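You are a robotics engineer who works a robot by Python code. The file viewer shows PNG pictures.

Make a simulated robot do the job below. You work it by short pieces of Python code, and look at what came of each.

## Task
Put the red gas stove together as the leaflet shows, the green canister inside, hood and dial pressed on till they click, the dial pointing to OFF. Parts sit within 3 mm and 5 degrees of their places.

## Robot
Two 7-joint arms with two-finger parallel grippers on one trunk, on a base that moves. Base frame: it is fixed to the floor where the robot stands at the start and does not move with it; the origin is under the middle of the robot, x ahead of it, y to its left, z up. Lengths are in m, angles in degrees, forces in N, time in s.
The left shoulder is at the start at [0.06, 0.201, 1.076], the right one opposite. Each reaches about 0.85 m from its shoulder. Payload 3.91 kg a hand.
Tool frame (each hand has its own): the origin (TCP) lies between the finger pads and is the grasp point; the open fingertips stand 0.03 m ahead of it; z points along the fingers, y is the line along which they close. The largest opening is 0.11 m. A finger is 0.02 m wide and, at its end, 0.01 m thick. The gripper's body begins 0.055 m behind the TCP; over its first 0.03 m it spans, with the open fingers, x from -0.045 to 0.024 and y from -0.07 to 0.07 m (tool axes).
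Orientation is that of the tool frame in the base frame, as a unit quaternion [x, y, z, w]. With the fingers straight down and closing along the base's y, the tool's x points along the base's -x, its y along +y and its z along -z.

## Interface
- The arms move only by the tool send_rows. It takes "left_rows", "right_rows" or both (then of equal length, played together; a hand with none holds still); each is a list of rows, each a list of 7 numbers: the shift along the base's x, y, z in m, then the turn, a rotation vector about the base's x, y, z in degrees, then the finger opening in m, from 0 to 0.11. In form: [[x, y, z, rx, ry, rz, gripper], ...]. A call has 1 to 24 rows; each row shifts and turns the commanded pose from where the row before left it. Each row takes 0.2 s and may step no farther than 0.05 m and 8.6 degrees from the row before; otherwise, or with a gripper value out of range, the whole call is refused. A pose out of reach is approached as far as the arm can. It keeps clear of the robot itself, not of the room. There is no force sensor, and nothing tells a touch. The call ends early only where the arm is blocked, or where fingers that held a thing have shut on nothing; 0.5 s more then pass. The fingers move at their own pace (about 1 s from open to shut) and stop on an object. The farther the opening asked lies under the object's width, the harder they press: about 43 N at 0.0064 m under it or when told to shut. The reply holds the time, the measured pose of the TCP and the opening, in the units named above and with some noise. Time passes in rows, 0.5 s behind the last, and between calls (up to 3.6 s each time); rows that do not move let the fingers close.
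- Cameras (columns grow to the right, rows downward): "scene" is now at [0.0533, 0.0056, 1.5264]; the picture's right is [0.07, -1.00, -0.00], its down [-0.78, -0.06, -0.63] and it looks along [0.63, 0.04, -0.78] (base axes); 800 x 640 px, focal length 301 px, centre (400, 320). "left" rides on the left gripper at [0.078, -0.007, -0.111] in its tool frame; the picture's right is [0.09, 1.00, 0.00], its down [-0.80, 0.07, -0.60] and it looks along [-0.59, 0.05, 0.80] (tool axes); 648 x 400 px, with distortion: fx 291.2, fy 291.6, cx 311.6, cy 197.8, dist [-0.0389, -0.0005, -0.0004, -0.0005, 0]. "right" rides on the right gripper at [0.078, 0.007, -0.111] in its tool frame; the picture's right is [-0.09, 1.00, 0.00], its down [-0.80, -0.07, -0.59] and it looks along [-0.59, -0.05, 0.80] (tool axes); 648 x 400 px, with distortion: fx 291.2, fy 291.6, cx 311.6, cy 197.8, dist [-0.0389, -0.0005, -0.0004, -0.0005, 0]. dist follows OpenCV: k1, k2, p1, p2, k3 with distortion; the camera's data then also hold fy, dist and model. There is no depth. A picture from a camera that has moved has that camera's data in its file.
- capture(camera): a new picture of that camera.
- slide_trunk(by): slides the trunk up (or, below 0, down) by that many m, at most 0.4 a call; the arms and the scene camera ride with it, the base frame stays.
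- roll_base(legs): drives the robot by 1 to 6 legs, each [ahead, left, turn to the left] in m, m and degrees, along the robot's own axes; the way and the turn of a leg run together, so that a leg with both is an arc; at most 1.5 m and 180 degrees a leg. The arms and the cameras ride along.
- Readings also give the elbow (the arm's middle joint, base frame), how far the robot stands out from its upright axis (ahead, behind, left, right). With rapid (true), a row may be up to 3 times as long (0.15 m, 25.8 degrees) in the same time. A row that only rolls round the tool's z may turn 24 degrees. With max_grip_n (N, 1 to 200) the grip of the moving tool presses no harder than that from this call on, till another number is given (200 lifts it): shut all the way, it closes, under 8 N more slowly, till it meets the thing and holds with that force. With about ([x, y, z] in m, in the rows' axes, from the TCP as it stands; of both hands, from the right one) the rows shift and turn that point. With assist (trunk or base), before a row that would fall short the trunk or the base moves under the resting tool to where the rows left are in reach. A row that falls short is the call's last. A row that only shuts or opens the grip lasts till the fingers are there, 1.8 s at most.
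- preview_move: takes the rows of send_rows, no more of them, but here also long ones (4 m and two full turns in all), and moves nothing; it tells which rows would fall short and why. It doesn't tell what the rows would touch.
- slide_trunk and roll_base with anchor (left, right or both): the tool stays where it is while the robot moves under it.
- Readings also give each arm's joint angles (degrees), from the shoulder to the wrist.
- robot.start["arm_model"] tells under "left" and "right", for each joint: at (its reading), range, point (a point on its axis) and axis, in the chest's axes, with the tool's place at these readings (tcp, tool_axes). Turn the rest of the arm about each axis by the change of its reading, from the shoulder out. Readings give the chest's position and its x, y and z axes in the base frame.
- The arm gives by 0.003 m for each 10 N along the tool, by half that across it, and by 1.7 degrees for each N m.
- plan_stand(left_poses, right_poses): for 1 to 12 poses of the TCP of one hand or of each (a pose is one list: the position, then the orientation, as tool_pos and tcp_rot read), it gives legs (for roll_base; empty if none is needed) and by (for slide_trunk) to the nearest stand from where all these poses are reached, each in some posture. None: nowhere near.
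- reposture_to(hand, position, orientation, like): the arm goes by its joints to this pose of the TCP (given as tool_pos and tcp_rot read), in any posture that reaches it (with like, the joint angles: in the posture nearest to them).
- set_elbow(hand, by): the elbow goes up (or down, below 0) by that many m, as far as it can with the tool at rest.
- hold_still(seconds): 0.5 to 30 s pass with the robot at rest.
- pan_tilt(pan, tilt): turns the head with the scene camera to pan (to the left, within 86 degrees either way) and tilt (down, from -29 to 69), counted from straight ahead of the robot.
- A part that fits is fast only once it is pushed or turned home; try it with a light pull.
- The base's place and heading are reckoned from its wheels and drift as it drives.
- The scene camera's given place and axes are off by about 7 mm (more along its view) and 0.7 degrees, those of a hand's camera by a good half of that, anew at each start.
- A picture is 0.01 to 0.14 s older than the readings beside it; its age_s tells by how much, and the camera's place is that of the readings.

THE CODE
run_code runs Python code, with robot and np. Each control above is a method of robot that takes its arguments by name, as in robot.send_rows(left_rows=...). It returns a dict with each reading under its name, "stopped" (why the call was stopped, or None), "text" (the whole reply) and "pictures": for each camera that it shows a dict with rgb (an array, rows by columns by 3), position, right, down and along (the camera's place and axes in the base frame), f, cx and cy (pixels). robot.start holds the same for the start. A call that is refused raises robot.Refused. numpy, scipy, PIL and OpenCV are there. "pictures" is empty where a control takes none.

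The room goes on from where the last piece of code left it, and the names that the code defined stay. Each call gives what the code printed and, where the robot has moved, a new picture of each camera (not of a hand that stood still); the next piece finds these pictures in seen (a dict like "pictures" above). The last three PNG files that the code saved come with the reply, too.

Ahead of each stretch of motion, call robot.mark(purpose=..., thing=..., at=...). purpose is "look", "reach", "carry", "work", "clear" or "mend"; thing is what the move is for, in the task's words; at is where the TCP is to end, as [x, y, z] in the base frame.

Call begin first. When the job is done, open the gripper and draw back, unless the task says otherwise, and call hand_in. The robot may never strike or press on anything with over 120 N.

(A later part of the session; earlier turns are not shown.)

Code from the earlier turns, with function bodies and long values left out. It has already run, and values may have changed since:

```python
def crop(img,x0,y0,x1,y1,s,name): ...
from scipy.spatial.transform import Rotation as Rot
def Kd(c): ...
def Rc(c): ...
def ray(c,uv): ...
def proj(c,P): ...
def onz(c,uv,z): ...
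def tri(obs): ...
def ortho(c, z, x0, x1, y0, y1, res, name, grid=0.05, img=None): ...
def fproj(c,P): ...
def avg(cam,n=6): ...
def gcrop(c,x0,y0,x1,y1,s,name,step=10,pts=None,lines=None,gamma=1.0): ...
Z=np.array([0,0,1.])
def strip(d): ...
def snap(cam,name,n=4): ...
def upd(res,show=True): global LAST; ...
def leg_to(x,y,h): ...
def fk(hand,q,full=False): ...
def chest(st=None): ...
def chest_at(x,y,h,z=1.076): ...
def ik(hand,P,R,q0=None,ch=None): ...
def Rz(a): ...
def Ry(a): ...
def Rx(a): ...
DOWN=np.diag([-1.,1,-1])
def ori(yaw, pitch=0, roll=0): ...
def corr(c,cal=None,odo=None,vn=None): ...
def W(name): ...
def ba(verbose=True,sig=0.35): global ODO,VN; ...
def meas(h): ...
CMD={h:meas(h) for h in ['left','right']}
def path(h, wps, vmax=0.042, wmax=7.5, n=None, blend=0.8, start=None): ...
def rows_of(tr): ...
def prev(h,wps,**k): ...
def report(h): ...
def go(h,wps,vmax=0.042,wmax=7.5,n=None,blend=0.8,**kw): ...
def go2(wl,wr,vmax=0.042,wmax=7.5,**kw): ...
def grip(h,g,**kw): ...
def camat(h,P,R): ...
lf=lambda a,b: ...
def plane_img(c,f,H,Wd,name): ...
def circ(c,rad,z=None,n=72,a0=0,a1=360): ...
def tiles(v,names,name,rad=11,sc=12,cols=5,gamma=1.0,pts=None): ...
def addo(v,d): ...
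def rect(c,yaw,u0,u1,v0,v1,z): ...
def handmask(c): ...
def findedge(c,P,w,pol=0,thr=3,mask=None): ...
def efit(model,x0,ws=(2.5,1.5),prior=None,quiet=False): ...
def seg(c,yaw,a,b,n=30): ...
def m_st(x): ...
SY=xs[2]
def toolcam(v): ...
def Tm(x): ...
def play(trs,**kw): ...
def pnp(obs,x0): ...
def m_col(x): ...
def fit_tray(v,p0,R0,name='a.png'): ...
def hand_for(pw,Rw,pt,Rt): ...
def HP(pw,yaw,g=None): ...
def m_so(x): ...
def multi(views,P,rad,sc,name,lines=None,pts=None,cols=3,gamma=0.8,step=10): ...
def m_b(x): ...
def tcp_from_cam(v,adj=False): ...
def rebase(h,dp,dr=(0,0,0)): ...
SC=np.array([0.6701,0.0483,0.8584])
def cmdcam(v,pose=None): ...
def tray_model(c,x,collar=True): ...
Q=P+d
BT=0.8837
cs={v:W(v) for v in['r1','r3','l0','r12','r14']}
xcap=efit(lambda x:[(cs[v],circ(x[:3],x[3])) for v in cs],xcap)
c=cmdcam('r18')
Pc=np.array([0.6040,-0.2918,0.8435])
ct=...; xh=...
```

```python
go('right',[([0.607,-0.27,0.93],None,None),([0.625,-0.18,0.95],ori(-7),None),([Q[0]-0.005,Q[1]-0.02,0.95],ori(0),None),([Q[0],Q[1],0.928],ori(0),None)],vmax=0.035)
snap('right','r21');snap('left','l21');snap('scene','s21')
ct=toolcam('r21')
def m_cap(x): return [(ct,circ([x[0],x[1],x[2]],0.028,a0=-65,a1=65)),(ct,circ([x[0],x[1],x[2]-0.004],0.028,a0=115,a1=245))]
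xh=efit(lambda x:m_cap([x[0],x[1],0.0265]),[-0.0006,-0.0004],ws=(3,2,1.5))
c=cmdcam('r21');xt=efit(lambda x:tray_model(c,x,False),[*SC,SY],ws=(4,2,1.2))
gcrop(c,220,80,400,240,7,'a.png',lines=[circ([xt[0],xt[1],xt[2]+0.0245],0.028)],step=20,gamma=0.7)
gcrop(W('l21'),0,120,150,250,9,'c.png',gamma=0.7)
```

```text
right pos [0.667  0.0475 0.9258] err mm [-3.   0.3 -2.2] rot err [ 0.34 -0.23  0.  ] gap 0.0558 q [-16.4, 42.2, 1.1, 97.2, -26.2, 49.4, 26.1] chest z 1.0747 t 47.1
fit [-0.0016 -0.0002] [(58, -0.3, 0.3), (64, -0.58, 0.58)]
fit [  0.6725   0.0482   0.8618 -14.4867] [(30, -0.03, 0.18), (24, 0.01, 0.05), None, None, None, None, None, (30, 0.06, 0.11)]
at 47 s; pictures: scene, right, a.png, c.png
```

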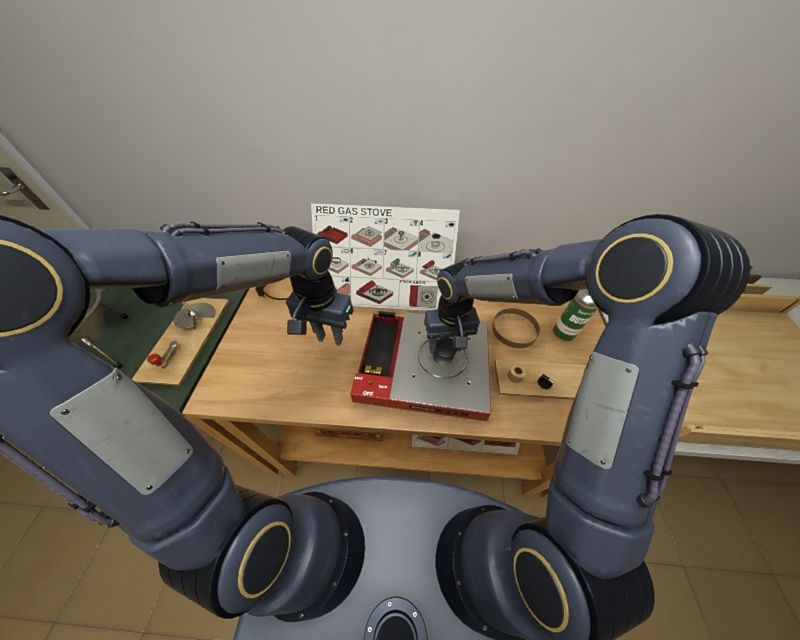

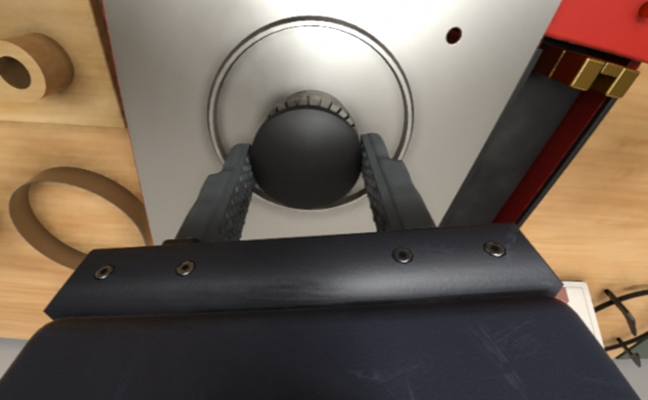

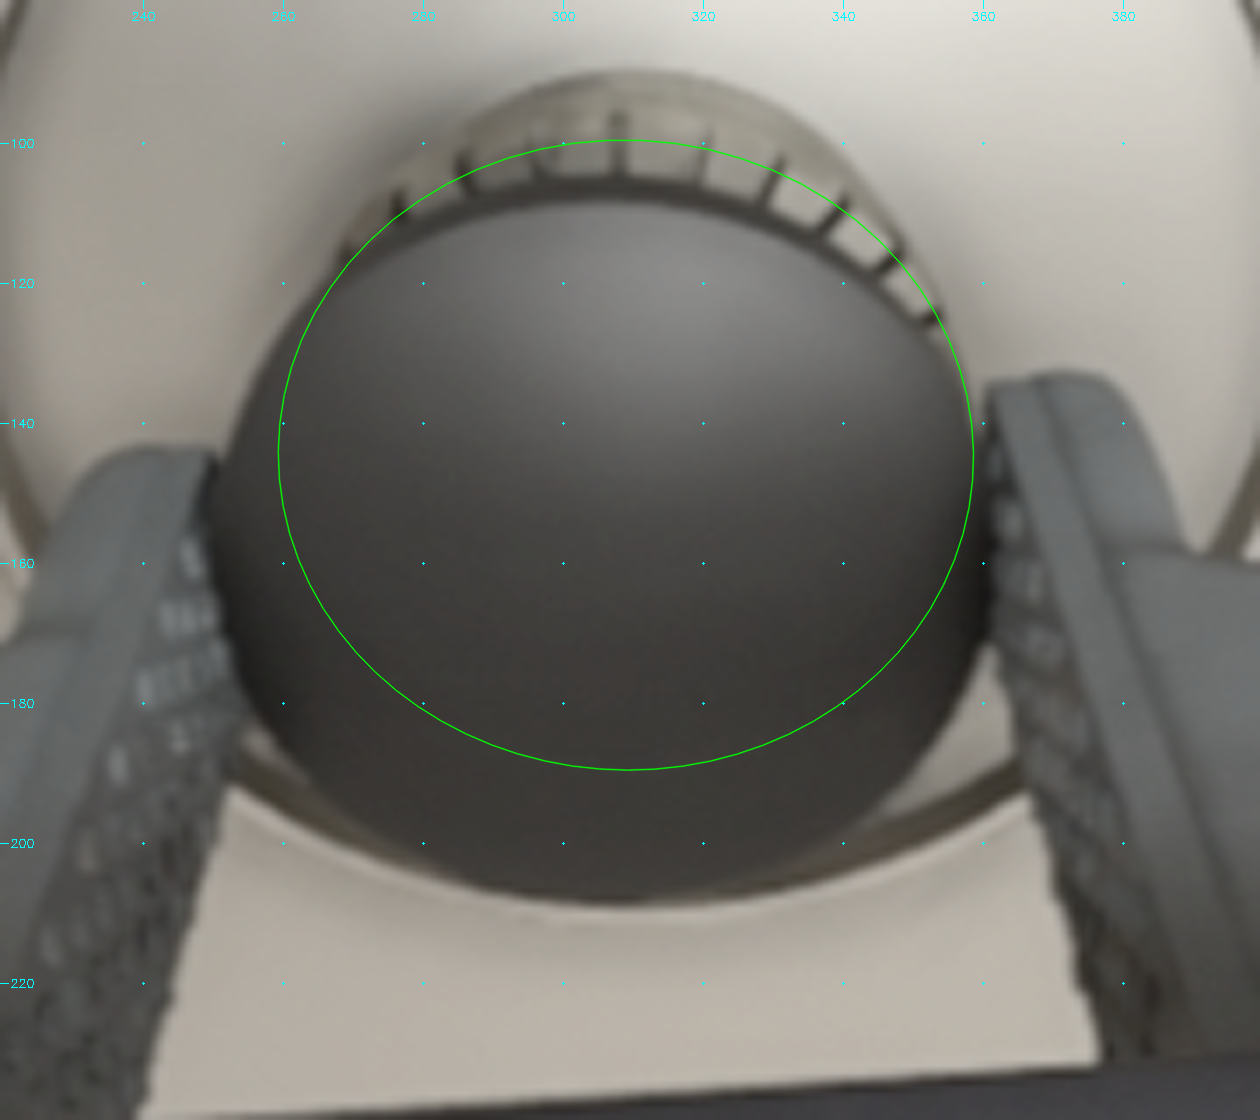

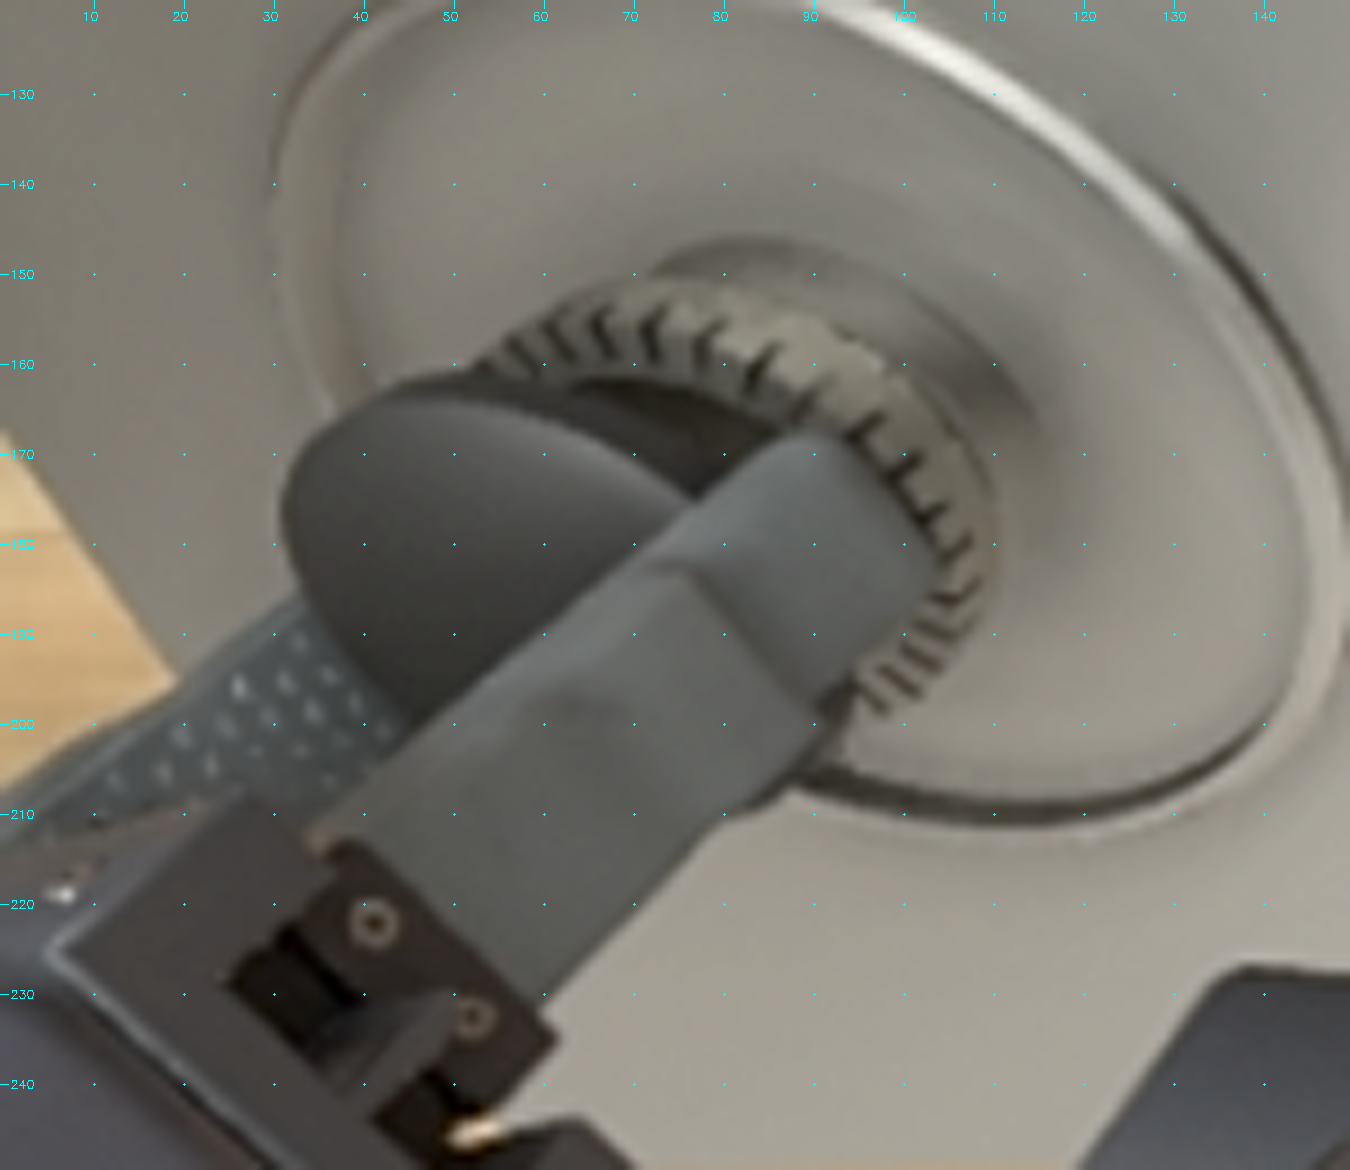

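```python
go('right',[([0.6707,0.0475,0.923],None,None),([0.6706,0.0475,0.910],None,None)],vmax=0.005)
snap('right','r22');snap('left','l22')
ct=toolcam('r22')
xh=efit(lambda x:m_cap([x[0],x[1],0.0265]),[-0.0006,-0.0004],ws=(3,2,1.5))
c=cmdcam('r22');xt=efit(lambda x:tray_model(c,x,False),[*SC,SY],ws=(5,2,1.2))
gcrop(c,220,80,400,240,7,'a.png',step=20,gamma=0.7)
gcrop(W('l22'),0,120,150,250,9,'c.png',gamma=0.7)
```

```text
right pos [0.6695 0.0485 0.9156] err mm [-1.1  1.   5.6] rot err [ 0.34 -0.23  0.  ] gap 0.0558 q [-16.2, 43.9, 0.7, 96.7, -26.5, 48.2, 26.1] chest z 1.0759 t 48.4
fit [-0.0017 -0.0002] [(60, -0.31, 0.37), (72, -0.32, 0.32)]
fit [  0.6707   0.0474   0.8545 -14.586 ] [(28, -0.04, 0.19), (24, -0.01, 0.08), None, None, None, None, None, (30, 0.02, 0.11)]
at 48 s; pictures: scene, right, a.png, c.png
```

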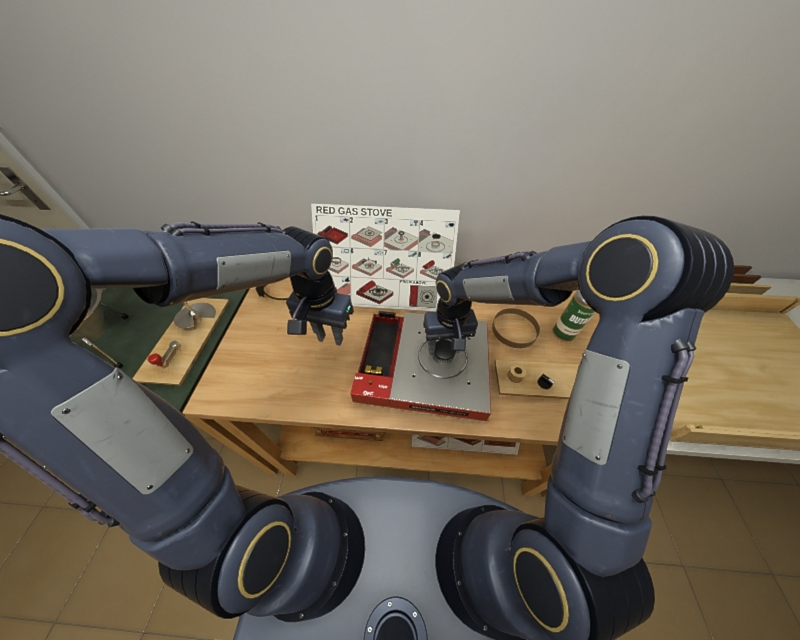

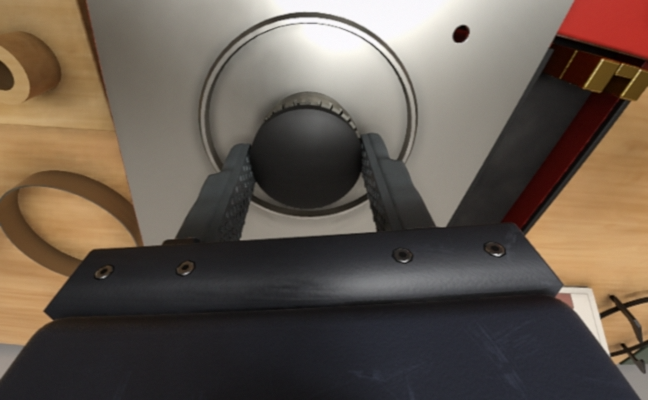

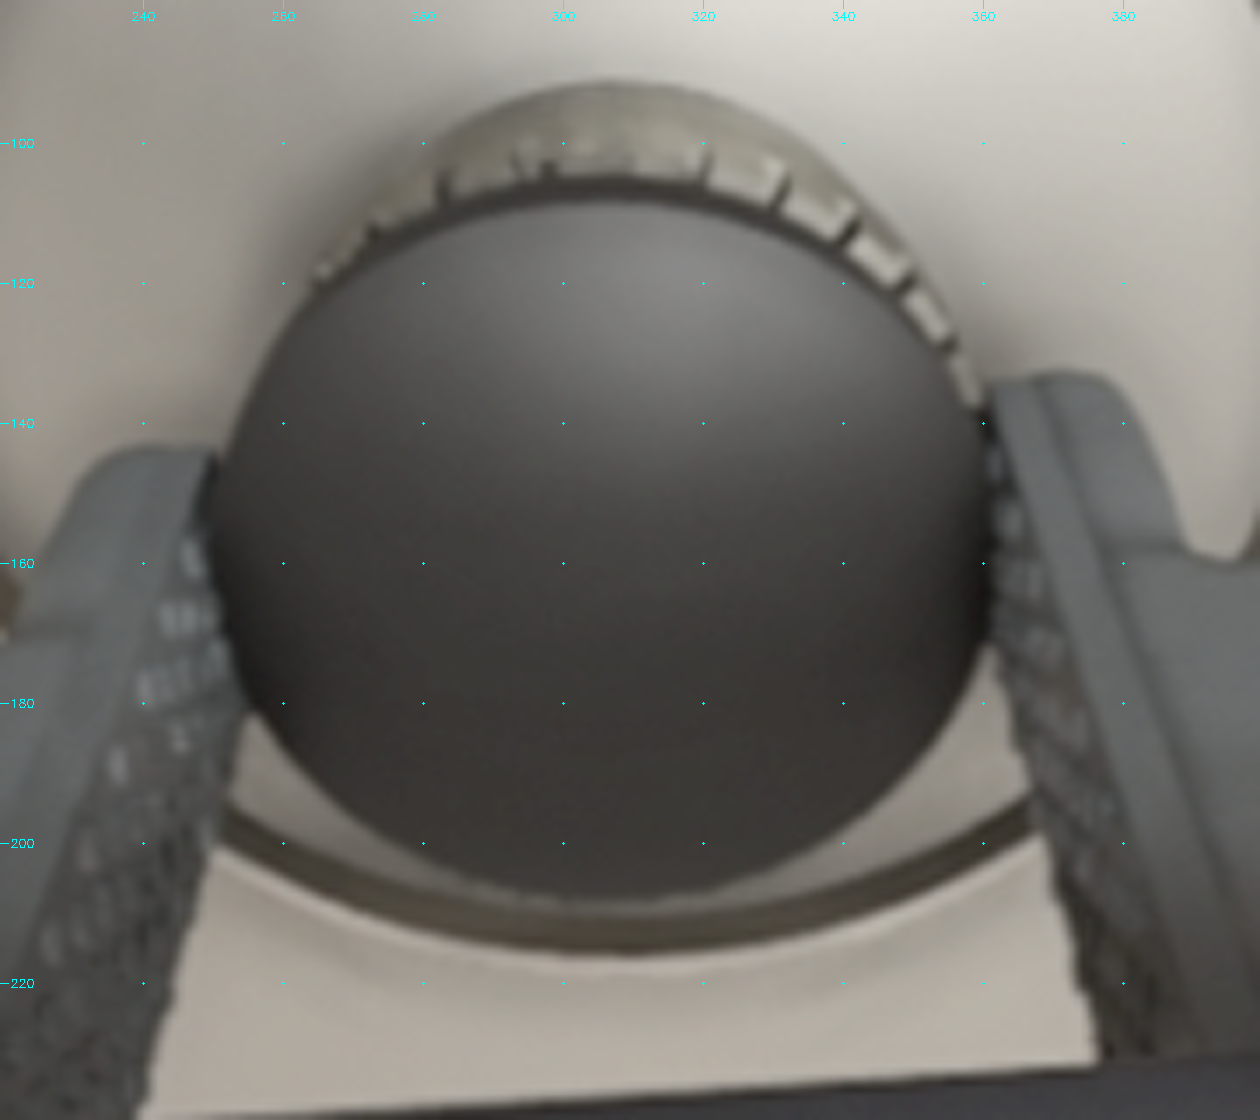

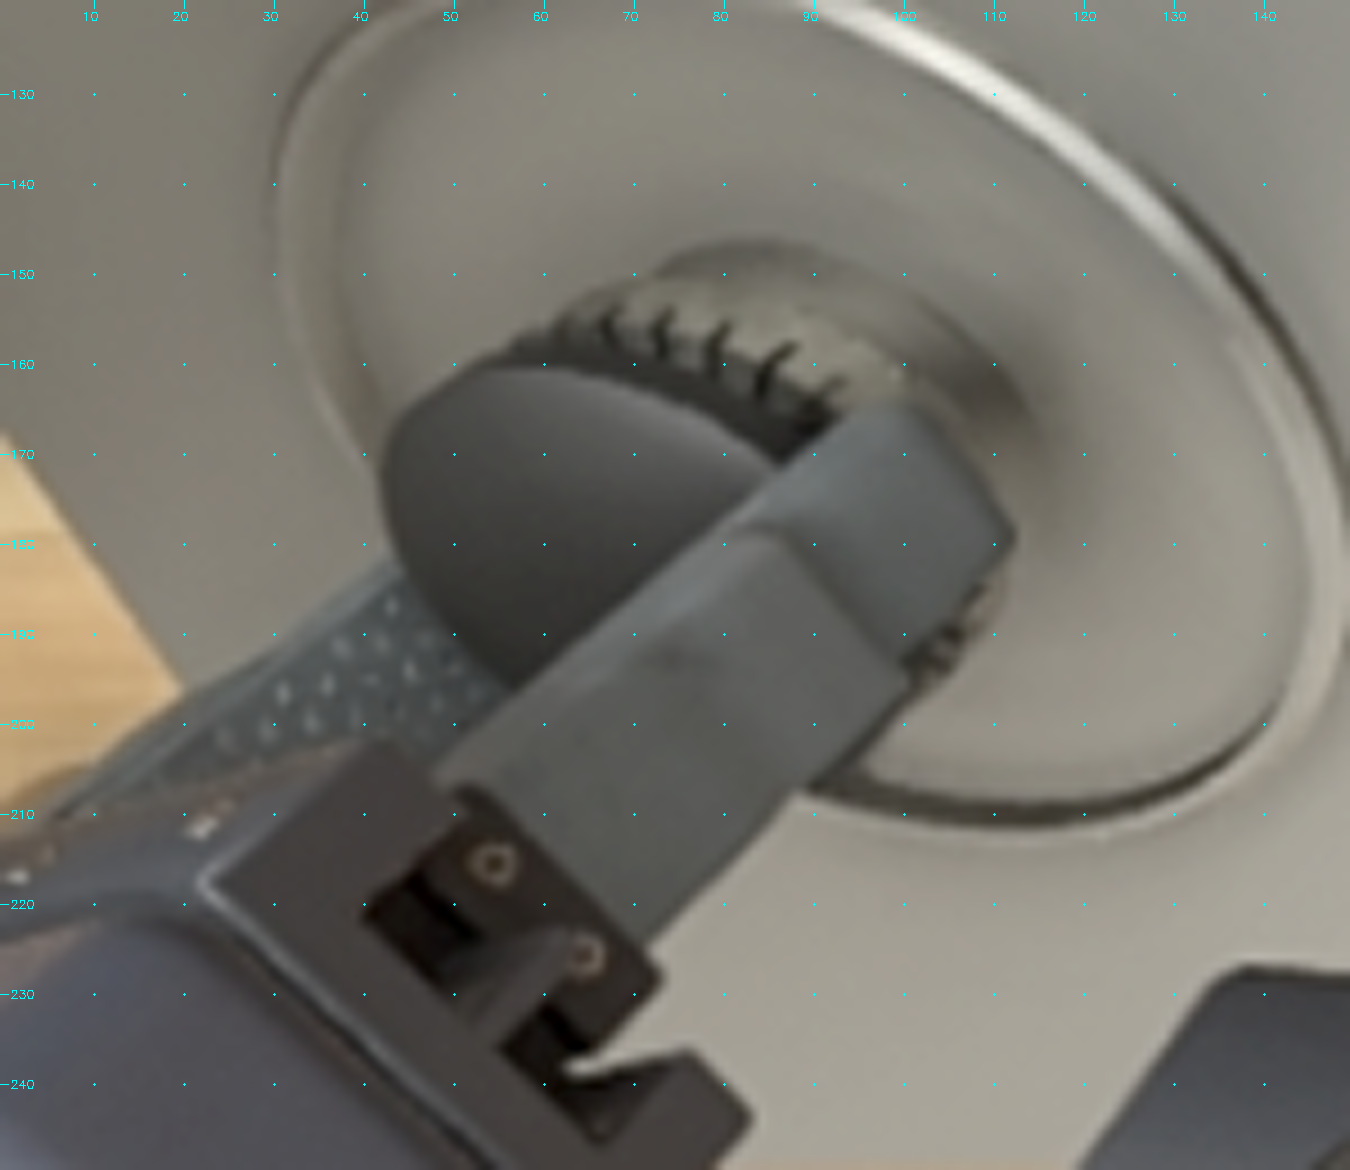

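```python
robot.mark(purpose='clear',thing='burner cap',at=[0.6706,0.0475,0.96])
go('right',[([0.6702,0.0478,0.9148],None,None)],n=1)
grip('right',0.074)
snap('right','r23');snap('left','l23')
c=cmdcam('r23')
gcrop(c,220,80,400,240,7,'a.png',step=20,gamma=0.7)
gcrop(W('l23'),0,120,150,250,9,'c.png',gamma=0.7)
cs={v:W(v) for v in['r1','r3','l1','r15','r21','s18']}
r0=onz(cs['r3'],(328,197),0.82);print(r0)
def m_ring(x,vs):
    o=[]
    for v in vs:
        c=cs[v];az=np.degrees(np.arctan2(c['position'][1]-x[1],c['position'][0]-x[0]))
        o+=[(c,circ([x[0],x[1],x[2]],x[4],a0=az-65,a1=az+65,n=40)),(c,circ([x[0],x[1],x[3]],x[4],a0=az+100,a1=az+260,n=40)),
            (c,circ([x[0],x[1],x[3]],x[5],a0=az-60,a1=az+60,n=40)),(c,circ([x[0],x[1],x[2]],x[5],a0=az+115,a1=az+245,n=40))]
    return o
xr=efit(lambda x:m_ring(x,cs),[r0[0],r0[1],0.80,0.82,0.066,0.064],ws=(3,3,2,1.2))
multi(list(cs),[xr[0],xr[1],0.81],70,4,'b.png',lines=[circ(xr,xr[4],xr[2]),circ(xr,xr[4],xr[3])],step=20)
```

```text
right pos [0.6698 0.0486 0.9157] err mm [-0.4  0.8  0.9] rot err [ 0.23 -0.11  0.  ] gap 0.0558 q [-16.3, 43.9, 0.7, 96.6, -26.5, 48.4, 26.1] chest z 1.0755 t 48.8
right pos [0.67   0.0464 0.9137] err mm [-0.2 -1.4 -1.1] rot err [ 0.34 -0.11  0.  ] gap 0.0739 q [-16.1, 44.0, 0.7, 96.7, -26.5, 48.2, 26.1] chest z 1.0753 t 49.6
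[ 0.7688 -0.2006  0.82  ]
fit [ 0.7764 -0.1989  0.7963  0.821   0.0659  0.0658] [(40, -0.25, 0.25), (9, 0.0, 0.11), (40, -0.09, 0.2), (14, 0.09, 0.18), (40, -0.07, 0.11), (17, 0.1, 0.16), (40, 0.02, 0.19), (40, 0.1, 0.11), (35, 0.22, 0.31), (22, -0.39, 0.39), (40, 0.11, 0.14), (32, -0.47, 0.47), (32, 0.42, 0.55), (18, 0.67, 0.67), (37, 0.15, 0.29), (29, 0.39, 0.39), (30, 0.04, 0.08), (22, -0.02, 0.04), (34, -0.1, 0.31), (21, 0.02, 0.19), (40, -0.07, 0.1), (40, -0.15, 0.15), (40, 0.05, 0.07), (40, -0.06, 0.07)]
at 50 s; pictures: scene, right, a.png, c.png, b.png
```

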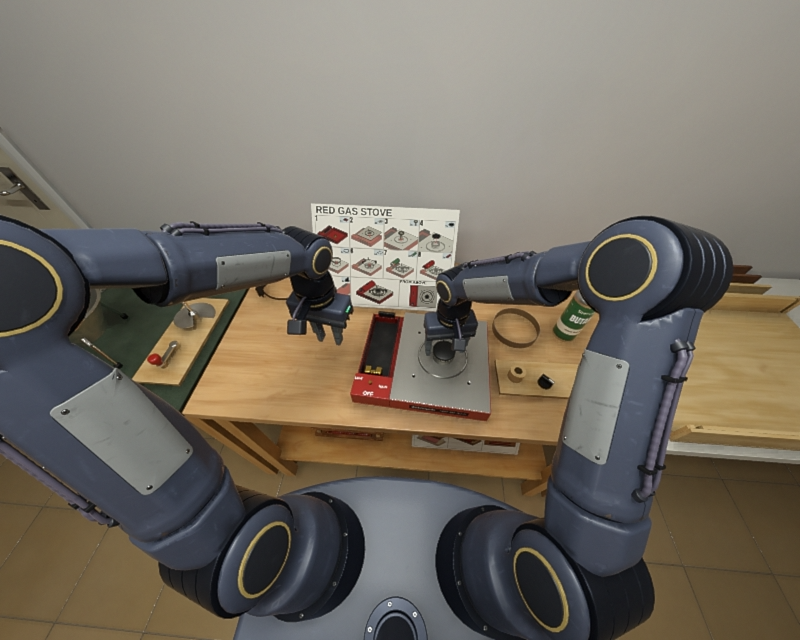

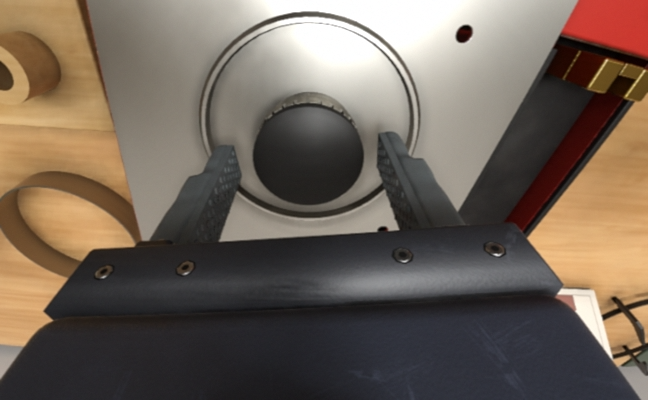

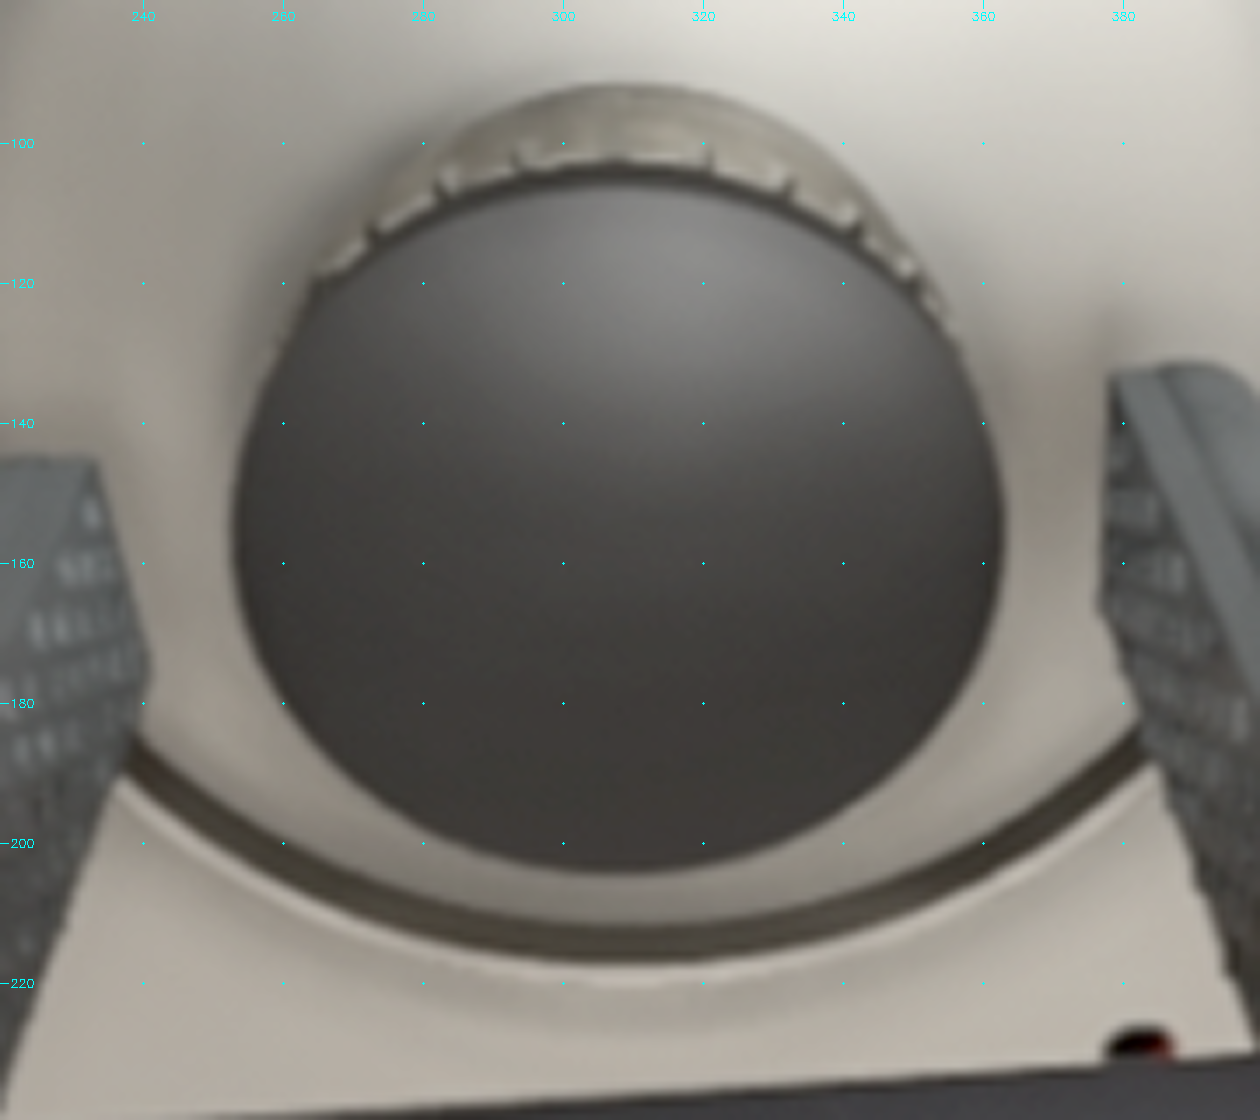

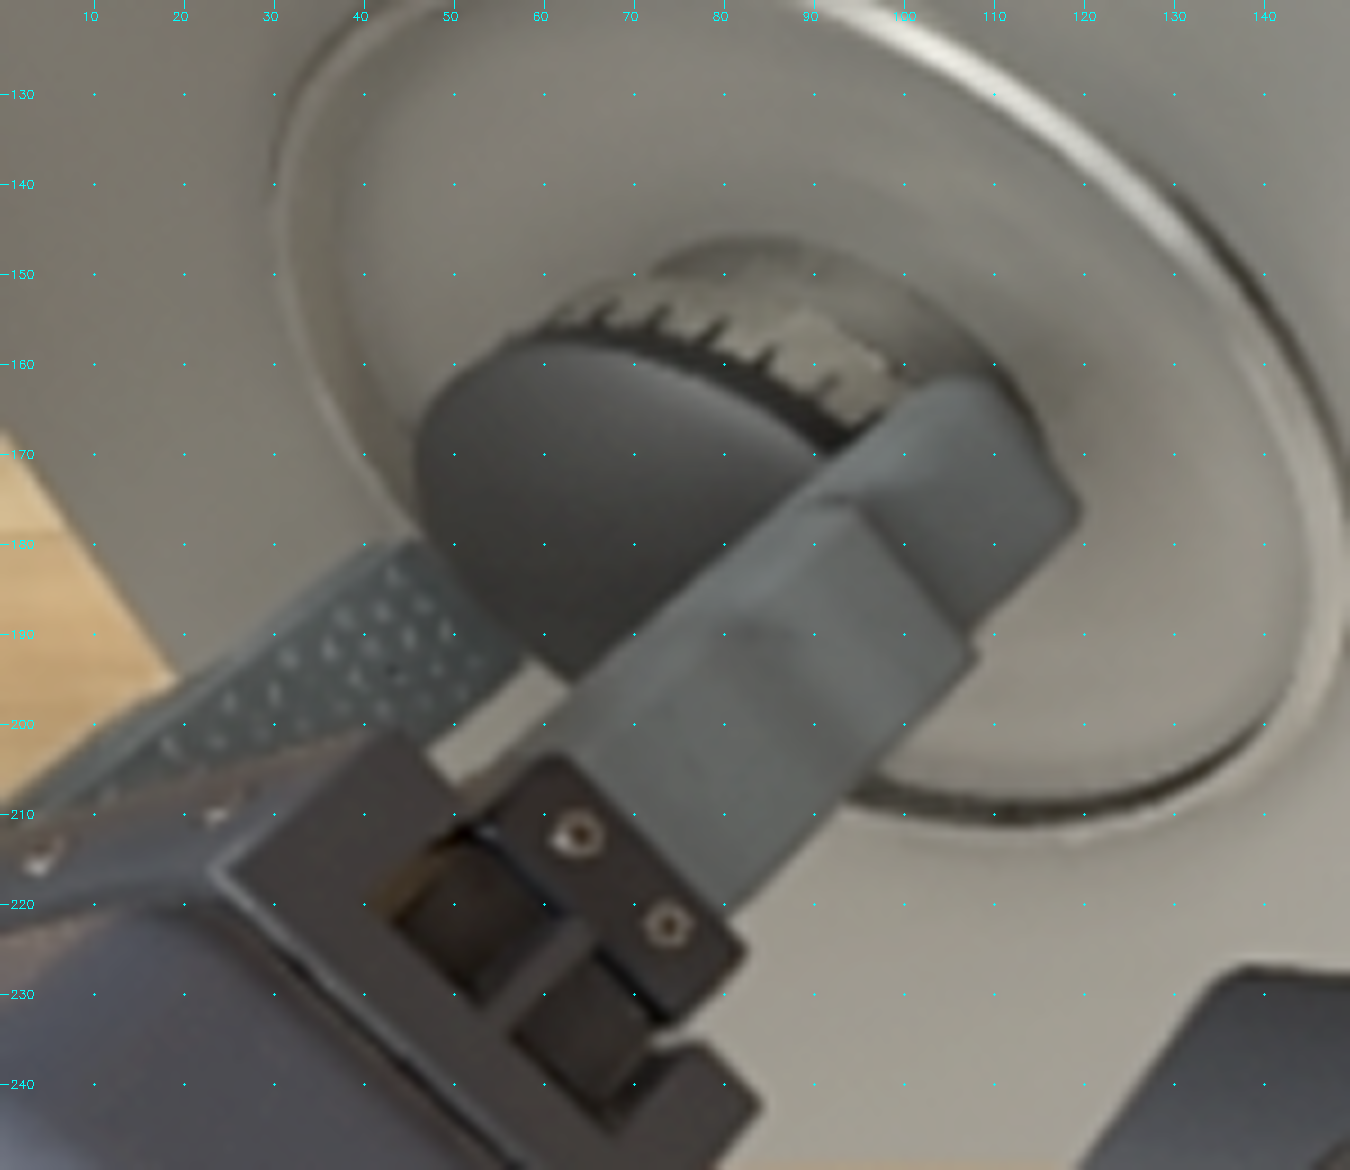

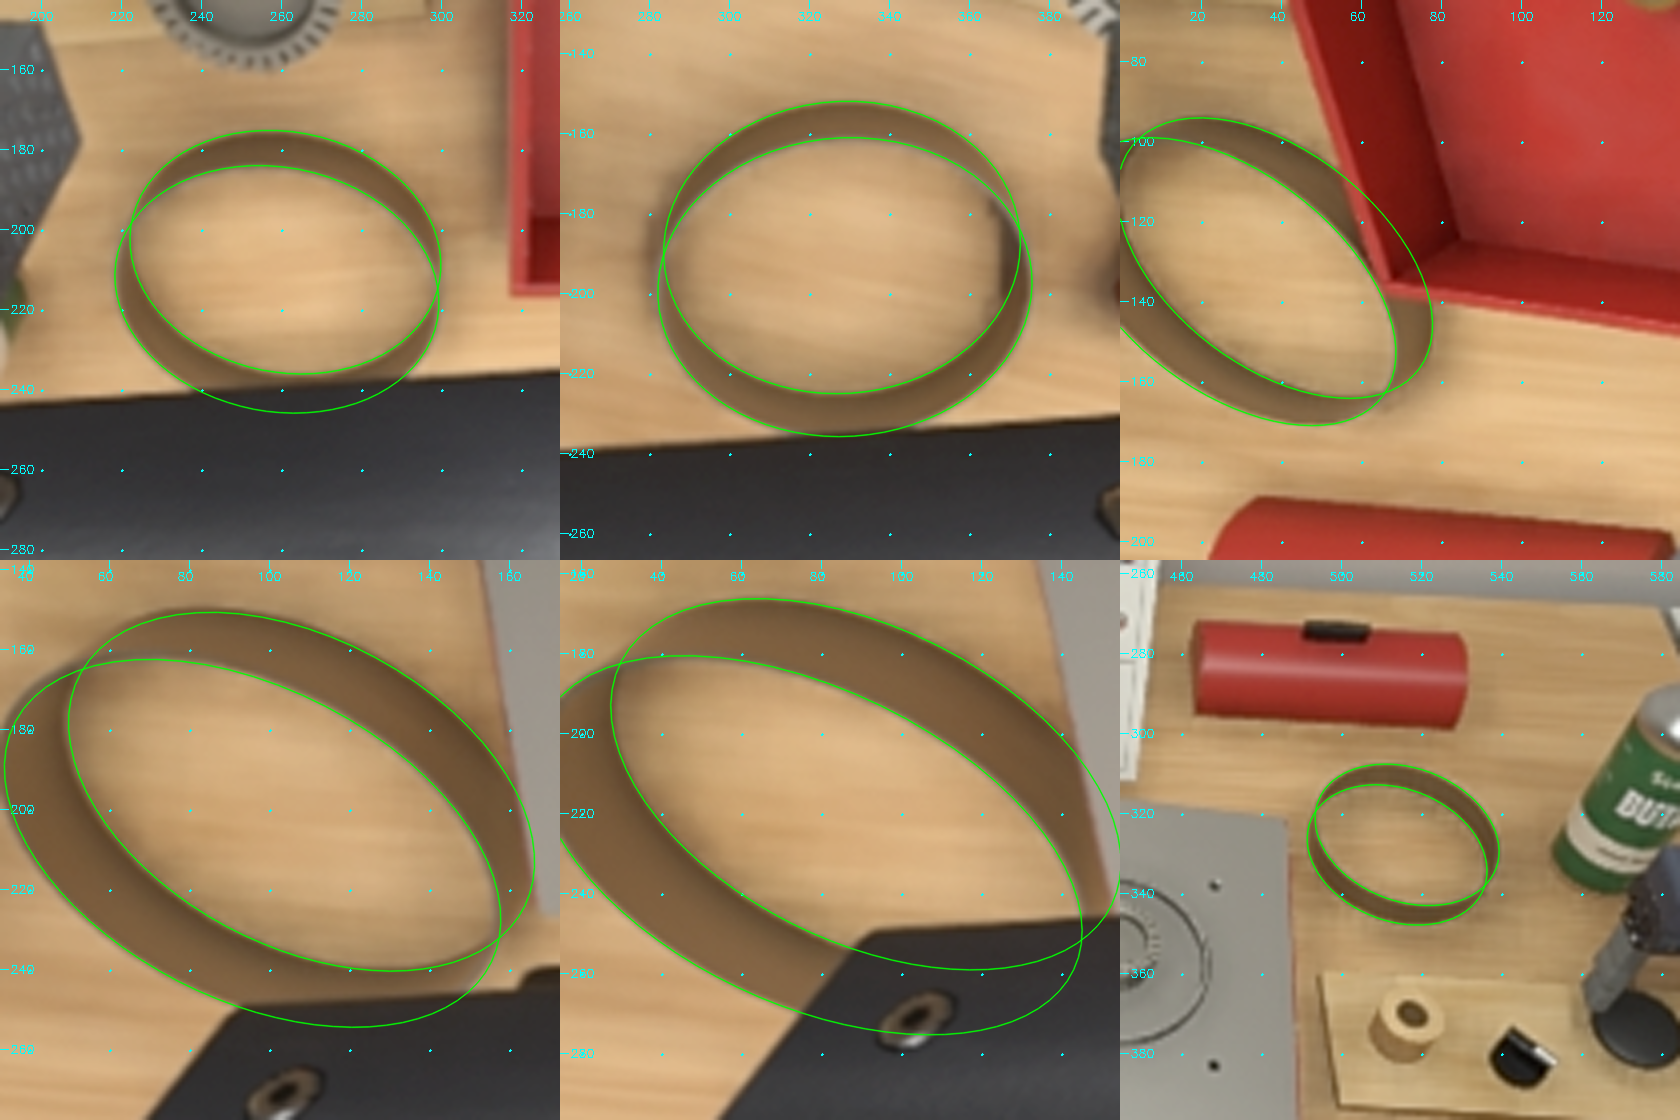

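```python
ry=40;rad=Rz(ry)[:,1]
Pr=np.array([xr[0],xr[1],0.838])+rad*0.0652
print(ik('right',Pr,ori(ry)),ik('right',np.array([SC[0],SC[1],0.9])+rad*0.0652,ori(ry)))
robot.mark(purpose='reach',thing='wind ring',at=Pr.tolist())
go('right',[([0.67,0.047,0.96],None,0.07),(Pr+[-0.005,0.02,0.10],ori(ry-4),0.024),(Pr+Z*0.035,ori(ry),0.02)],max_grip_n=200)
snap('right','r24');snap('left','l24');snap('scene','s24')
cs={'r24':cmdcam('r24')}
xr2=efit(lambda x:m_ring([x[0],x[1],x[2],x[2]+0.0245,0.0663,0.0655],cs),xr[:3],ws=(4,2,1.2))
gcrop(cs['r24'],80,20,400,250,5,'a.png',lines=[circ(xr2,0.0663),circ(xr2+Z*0.0245,0.0663)],step=20)
gcrop(W('l24'),20,110,160,230,9,'c.png',gamma=0.7)
```

```text
(array([ 12.9,  55.7,   8.2,  74.4, -34.4,  52.4, -36.4]), 0.0) (array([-16.6,  45.1,   9.2, 104.3, -36. ,  45.6,   2.5]), 0.0)
right pos [ 0.7342 -0.1517  0.8743] err mm [-0.3 -2.8  1.3] rot err [ 0.44 -0.21  0.24] gap 0.02 q [11.5, 51.4, 7.7, 75.2, -31.5, 55.3, -38.4] chest z 1.0754 t 52.0
fit [ 0.7768 -0.1962  0.7961] [(39, 0.08, 0.48), (26, -0.0, 0.11), (40, -0.02, 0.88), (27, 0.06, 0.15)]
at 52 s; pictures: scene, right, a.png, c.png
```

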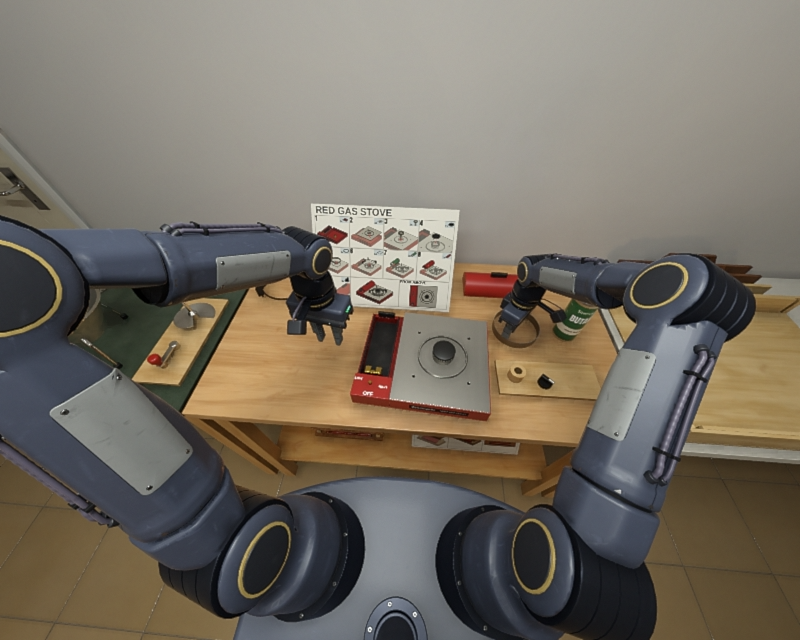

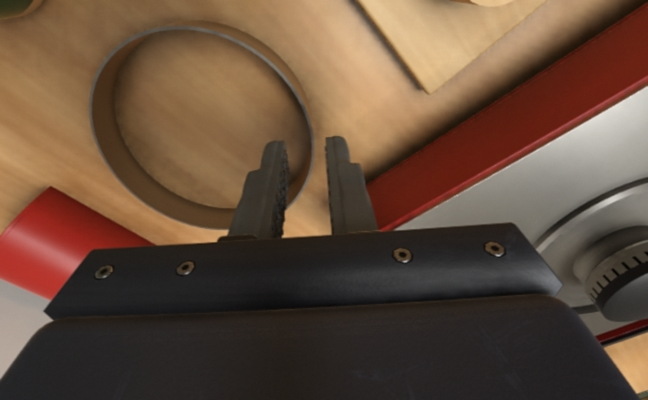

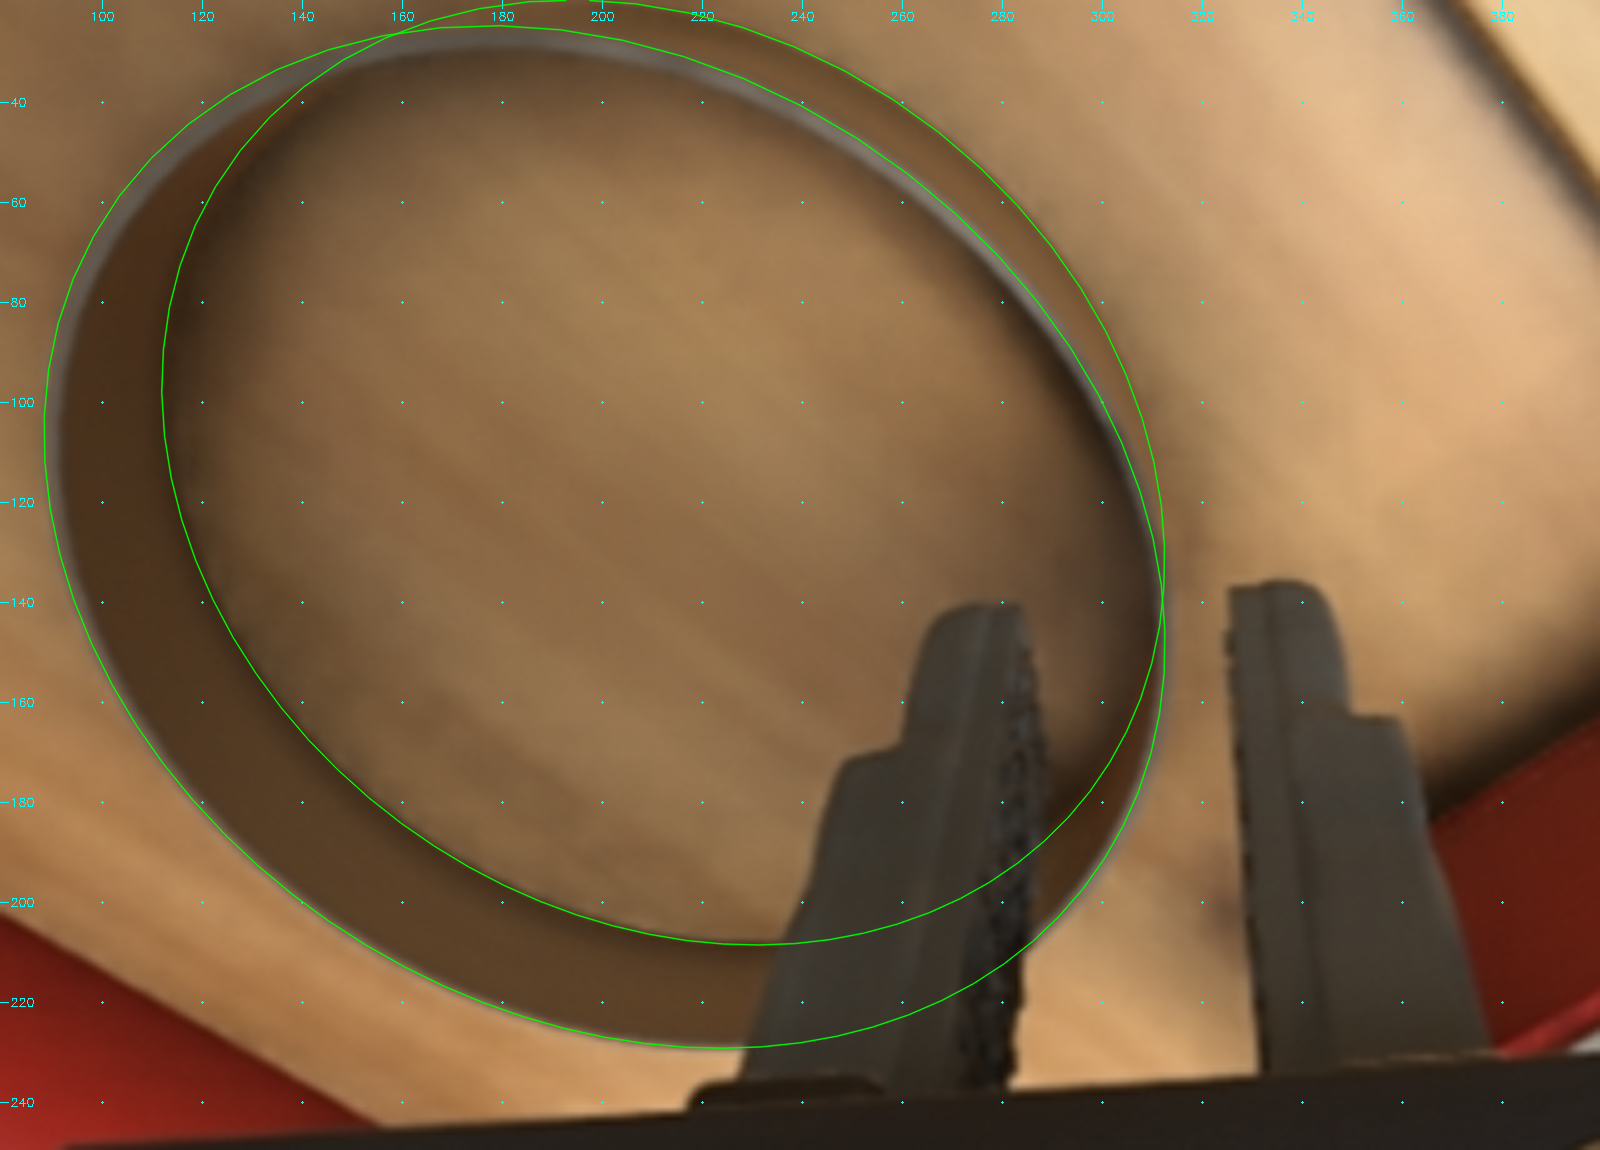

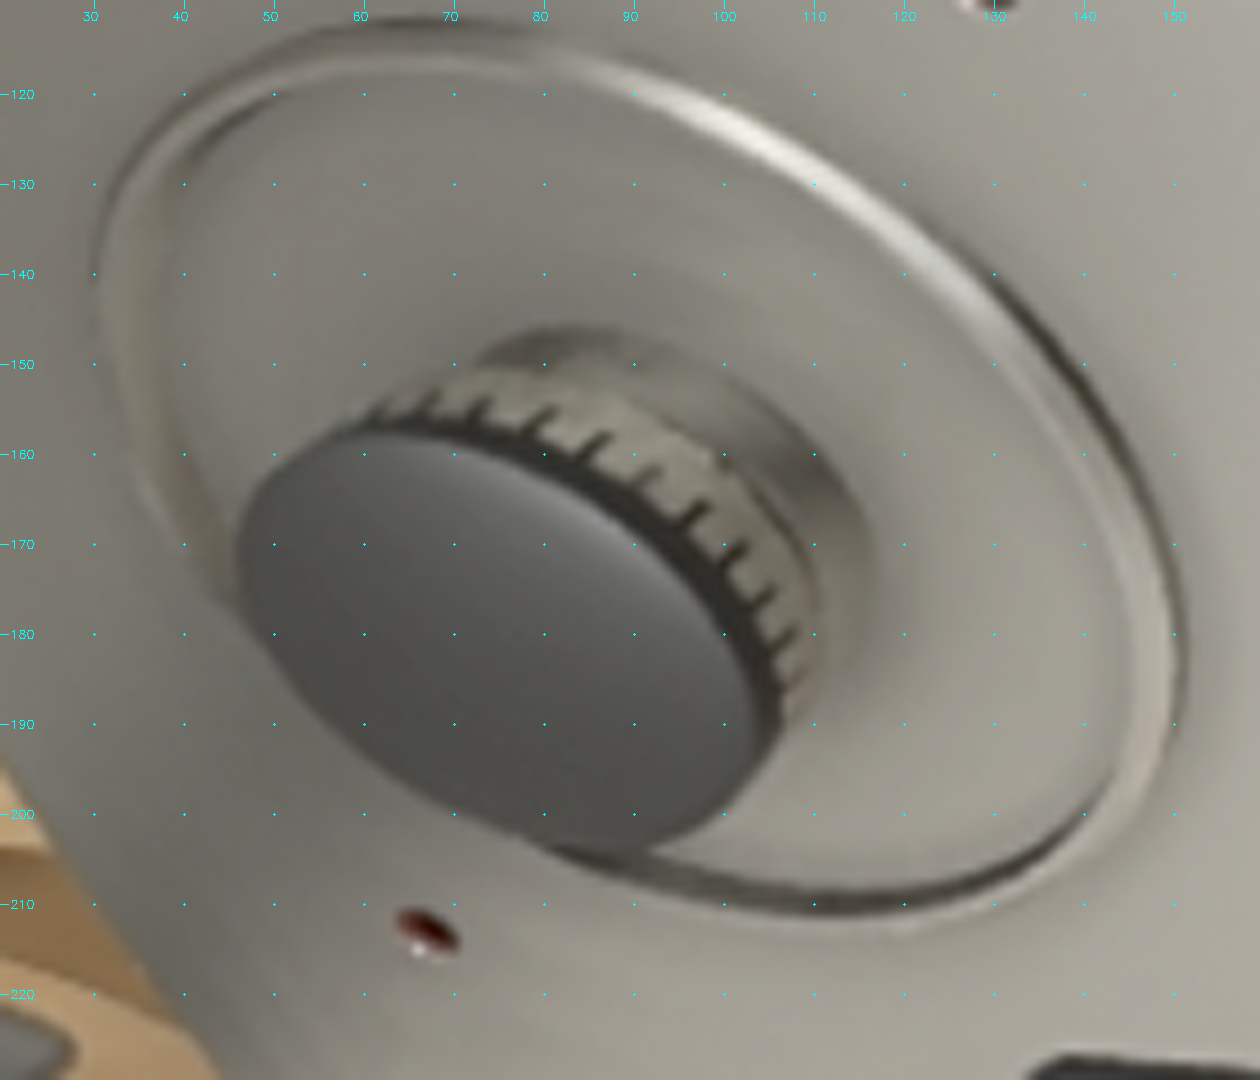

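```python
Pr=np.array([0.7765,-0.1973,0.838])+rad*0.0655
go('right',[(Pr,None,0.016)],vmax=0.02)
grip('right',0.0)
robot.mark(purpose='carry',thing='wind ring',at=(np.array([SC[0],SC[1],0.9])+rad*0.0655).tolist())
go('right',[(Pr+Z*0.03,None,None)],vmax=0.02)
snap('right','r25')
def fit_ring(v,x0=(0,-0.0655,0.041,0,0,0.0668,0.065,0.024),name='a.png',prior=None):
    ct=toolcam(v)
    def m(x):
        p=np.array(x[:3]);R=Rot.from_rotvec(np.radians([x[3],x[4],0])).as_matrix()@DOWN;T=lambda P:P@R.T+p
        q=R.T@(ct['position']-p);az=np.degrees(np.arctan2(q[1],q[0]));o=[0,0,0];t=[0,0,x[7]]
        blue=lambda sg:(lambda G:np.maximum(sg*(G[...,2]-0.55*G[...,0]),0))
        return [(ct,T(circ(o,x[5],a0=az-40,a1=az+40,n=30))),(ct,T(circ(t,x[5],n=120)),blue(SG),1.5),(ct,T(circ(t,x[6],n=120)),blue(-SG),1.5),(ct,T(circ(o,x[6],a0=az+100,a1=az+260,n=50)))]
    x=efit(m,x0,ws=(4,2,1.2),prior=prior)
    gcrop(ct,0,0,400,270,4,name,lines=[k[1] for k in m(x)],step=20)
    return x
for SG in(1,-1): xg=fit_ring('r25',name='a.png' if SG==1 else 'b.png',prior=[.01,.01,.01,5,5,.0003,.0003,.001])
```

```text
right pos [ 0.7331 -0.1487  0.8378] err mm [-1.3 -1.6 -0.2] rot err [ 0.4  -0.1   0.24] gap 0.0163 q [12.0, 55.1, 6.6, 75.1, -32.5, 51.5, -37.6] chest z 1.0754 t 52.9
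right pos [ 0.7331 -0.1489  0.8373] err mm [-1.3 -1.8 -0.7] rot err [ 0.29 -0.14  0.13] gap 0.0033 q [11.9, 55.1, 6.6, 75.2, -32.5, 51.5, -37.5] chest z 1.0754 t 53.7
right pos [ 0.7324 -0.149   0.8677] err mm [-2.  -1.9 -0.3] rot err [ 0.51 -0.06  0.24] gap 0.0033 q [11.3, 51.7, 7.3, 75.8, -31.4, 54.6, -38.0] chest z 1.075 t 54.7
fit [-0.0014 -0.067   0.0412  0.2005  0.3124  0.0668  0.065   0.024 ] [(29, -0.09, 0.09), (65, 0.14, 0.28), (65, -0.07, 0.29), (31, -0.04, 0.06)]
fit [ 0.0002 -0.0636  0.0374 -0.8258  0.4597  0.0639  0.0655  0.0248] [(18, 0.78, 0.78), (65, -0.18, 0.2), (64, 0.09, 0.43), (30, 0.18, 0.4)]
at 55 s; pictures: scene, right, a.png, b.png
```

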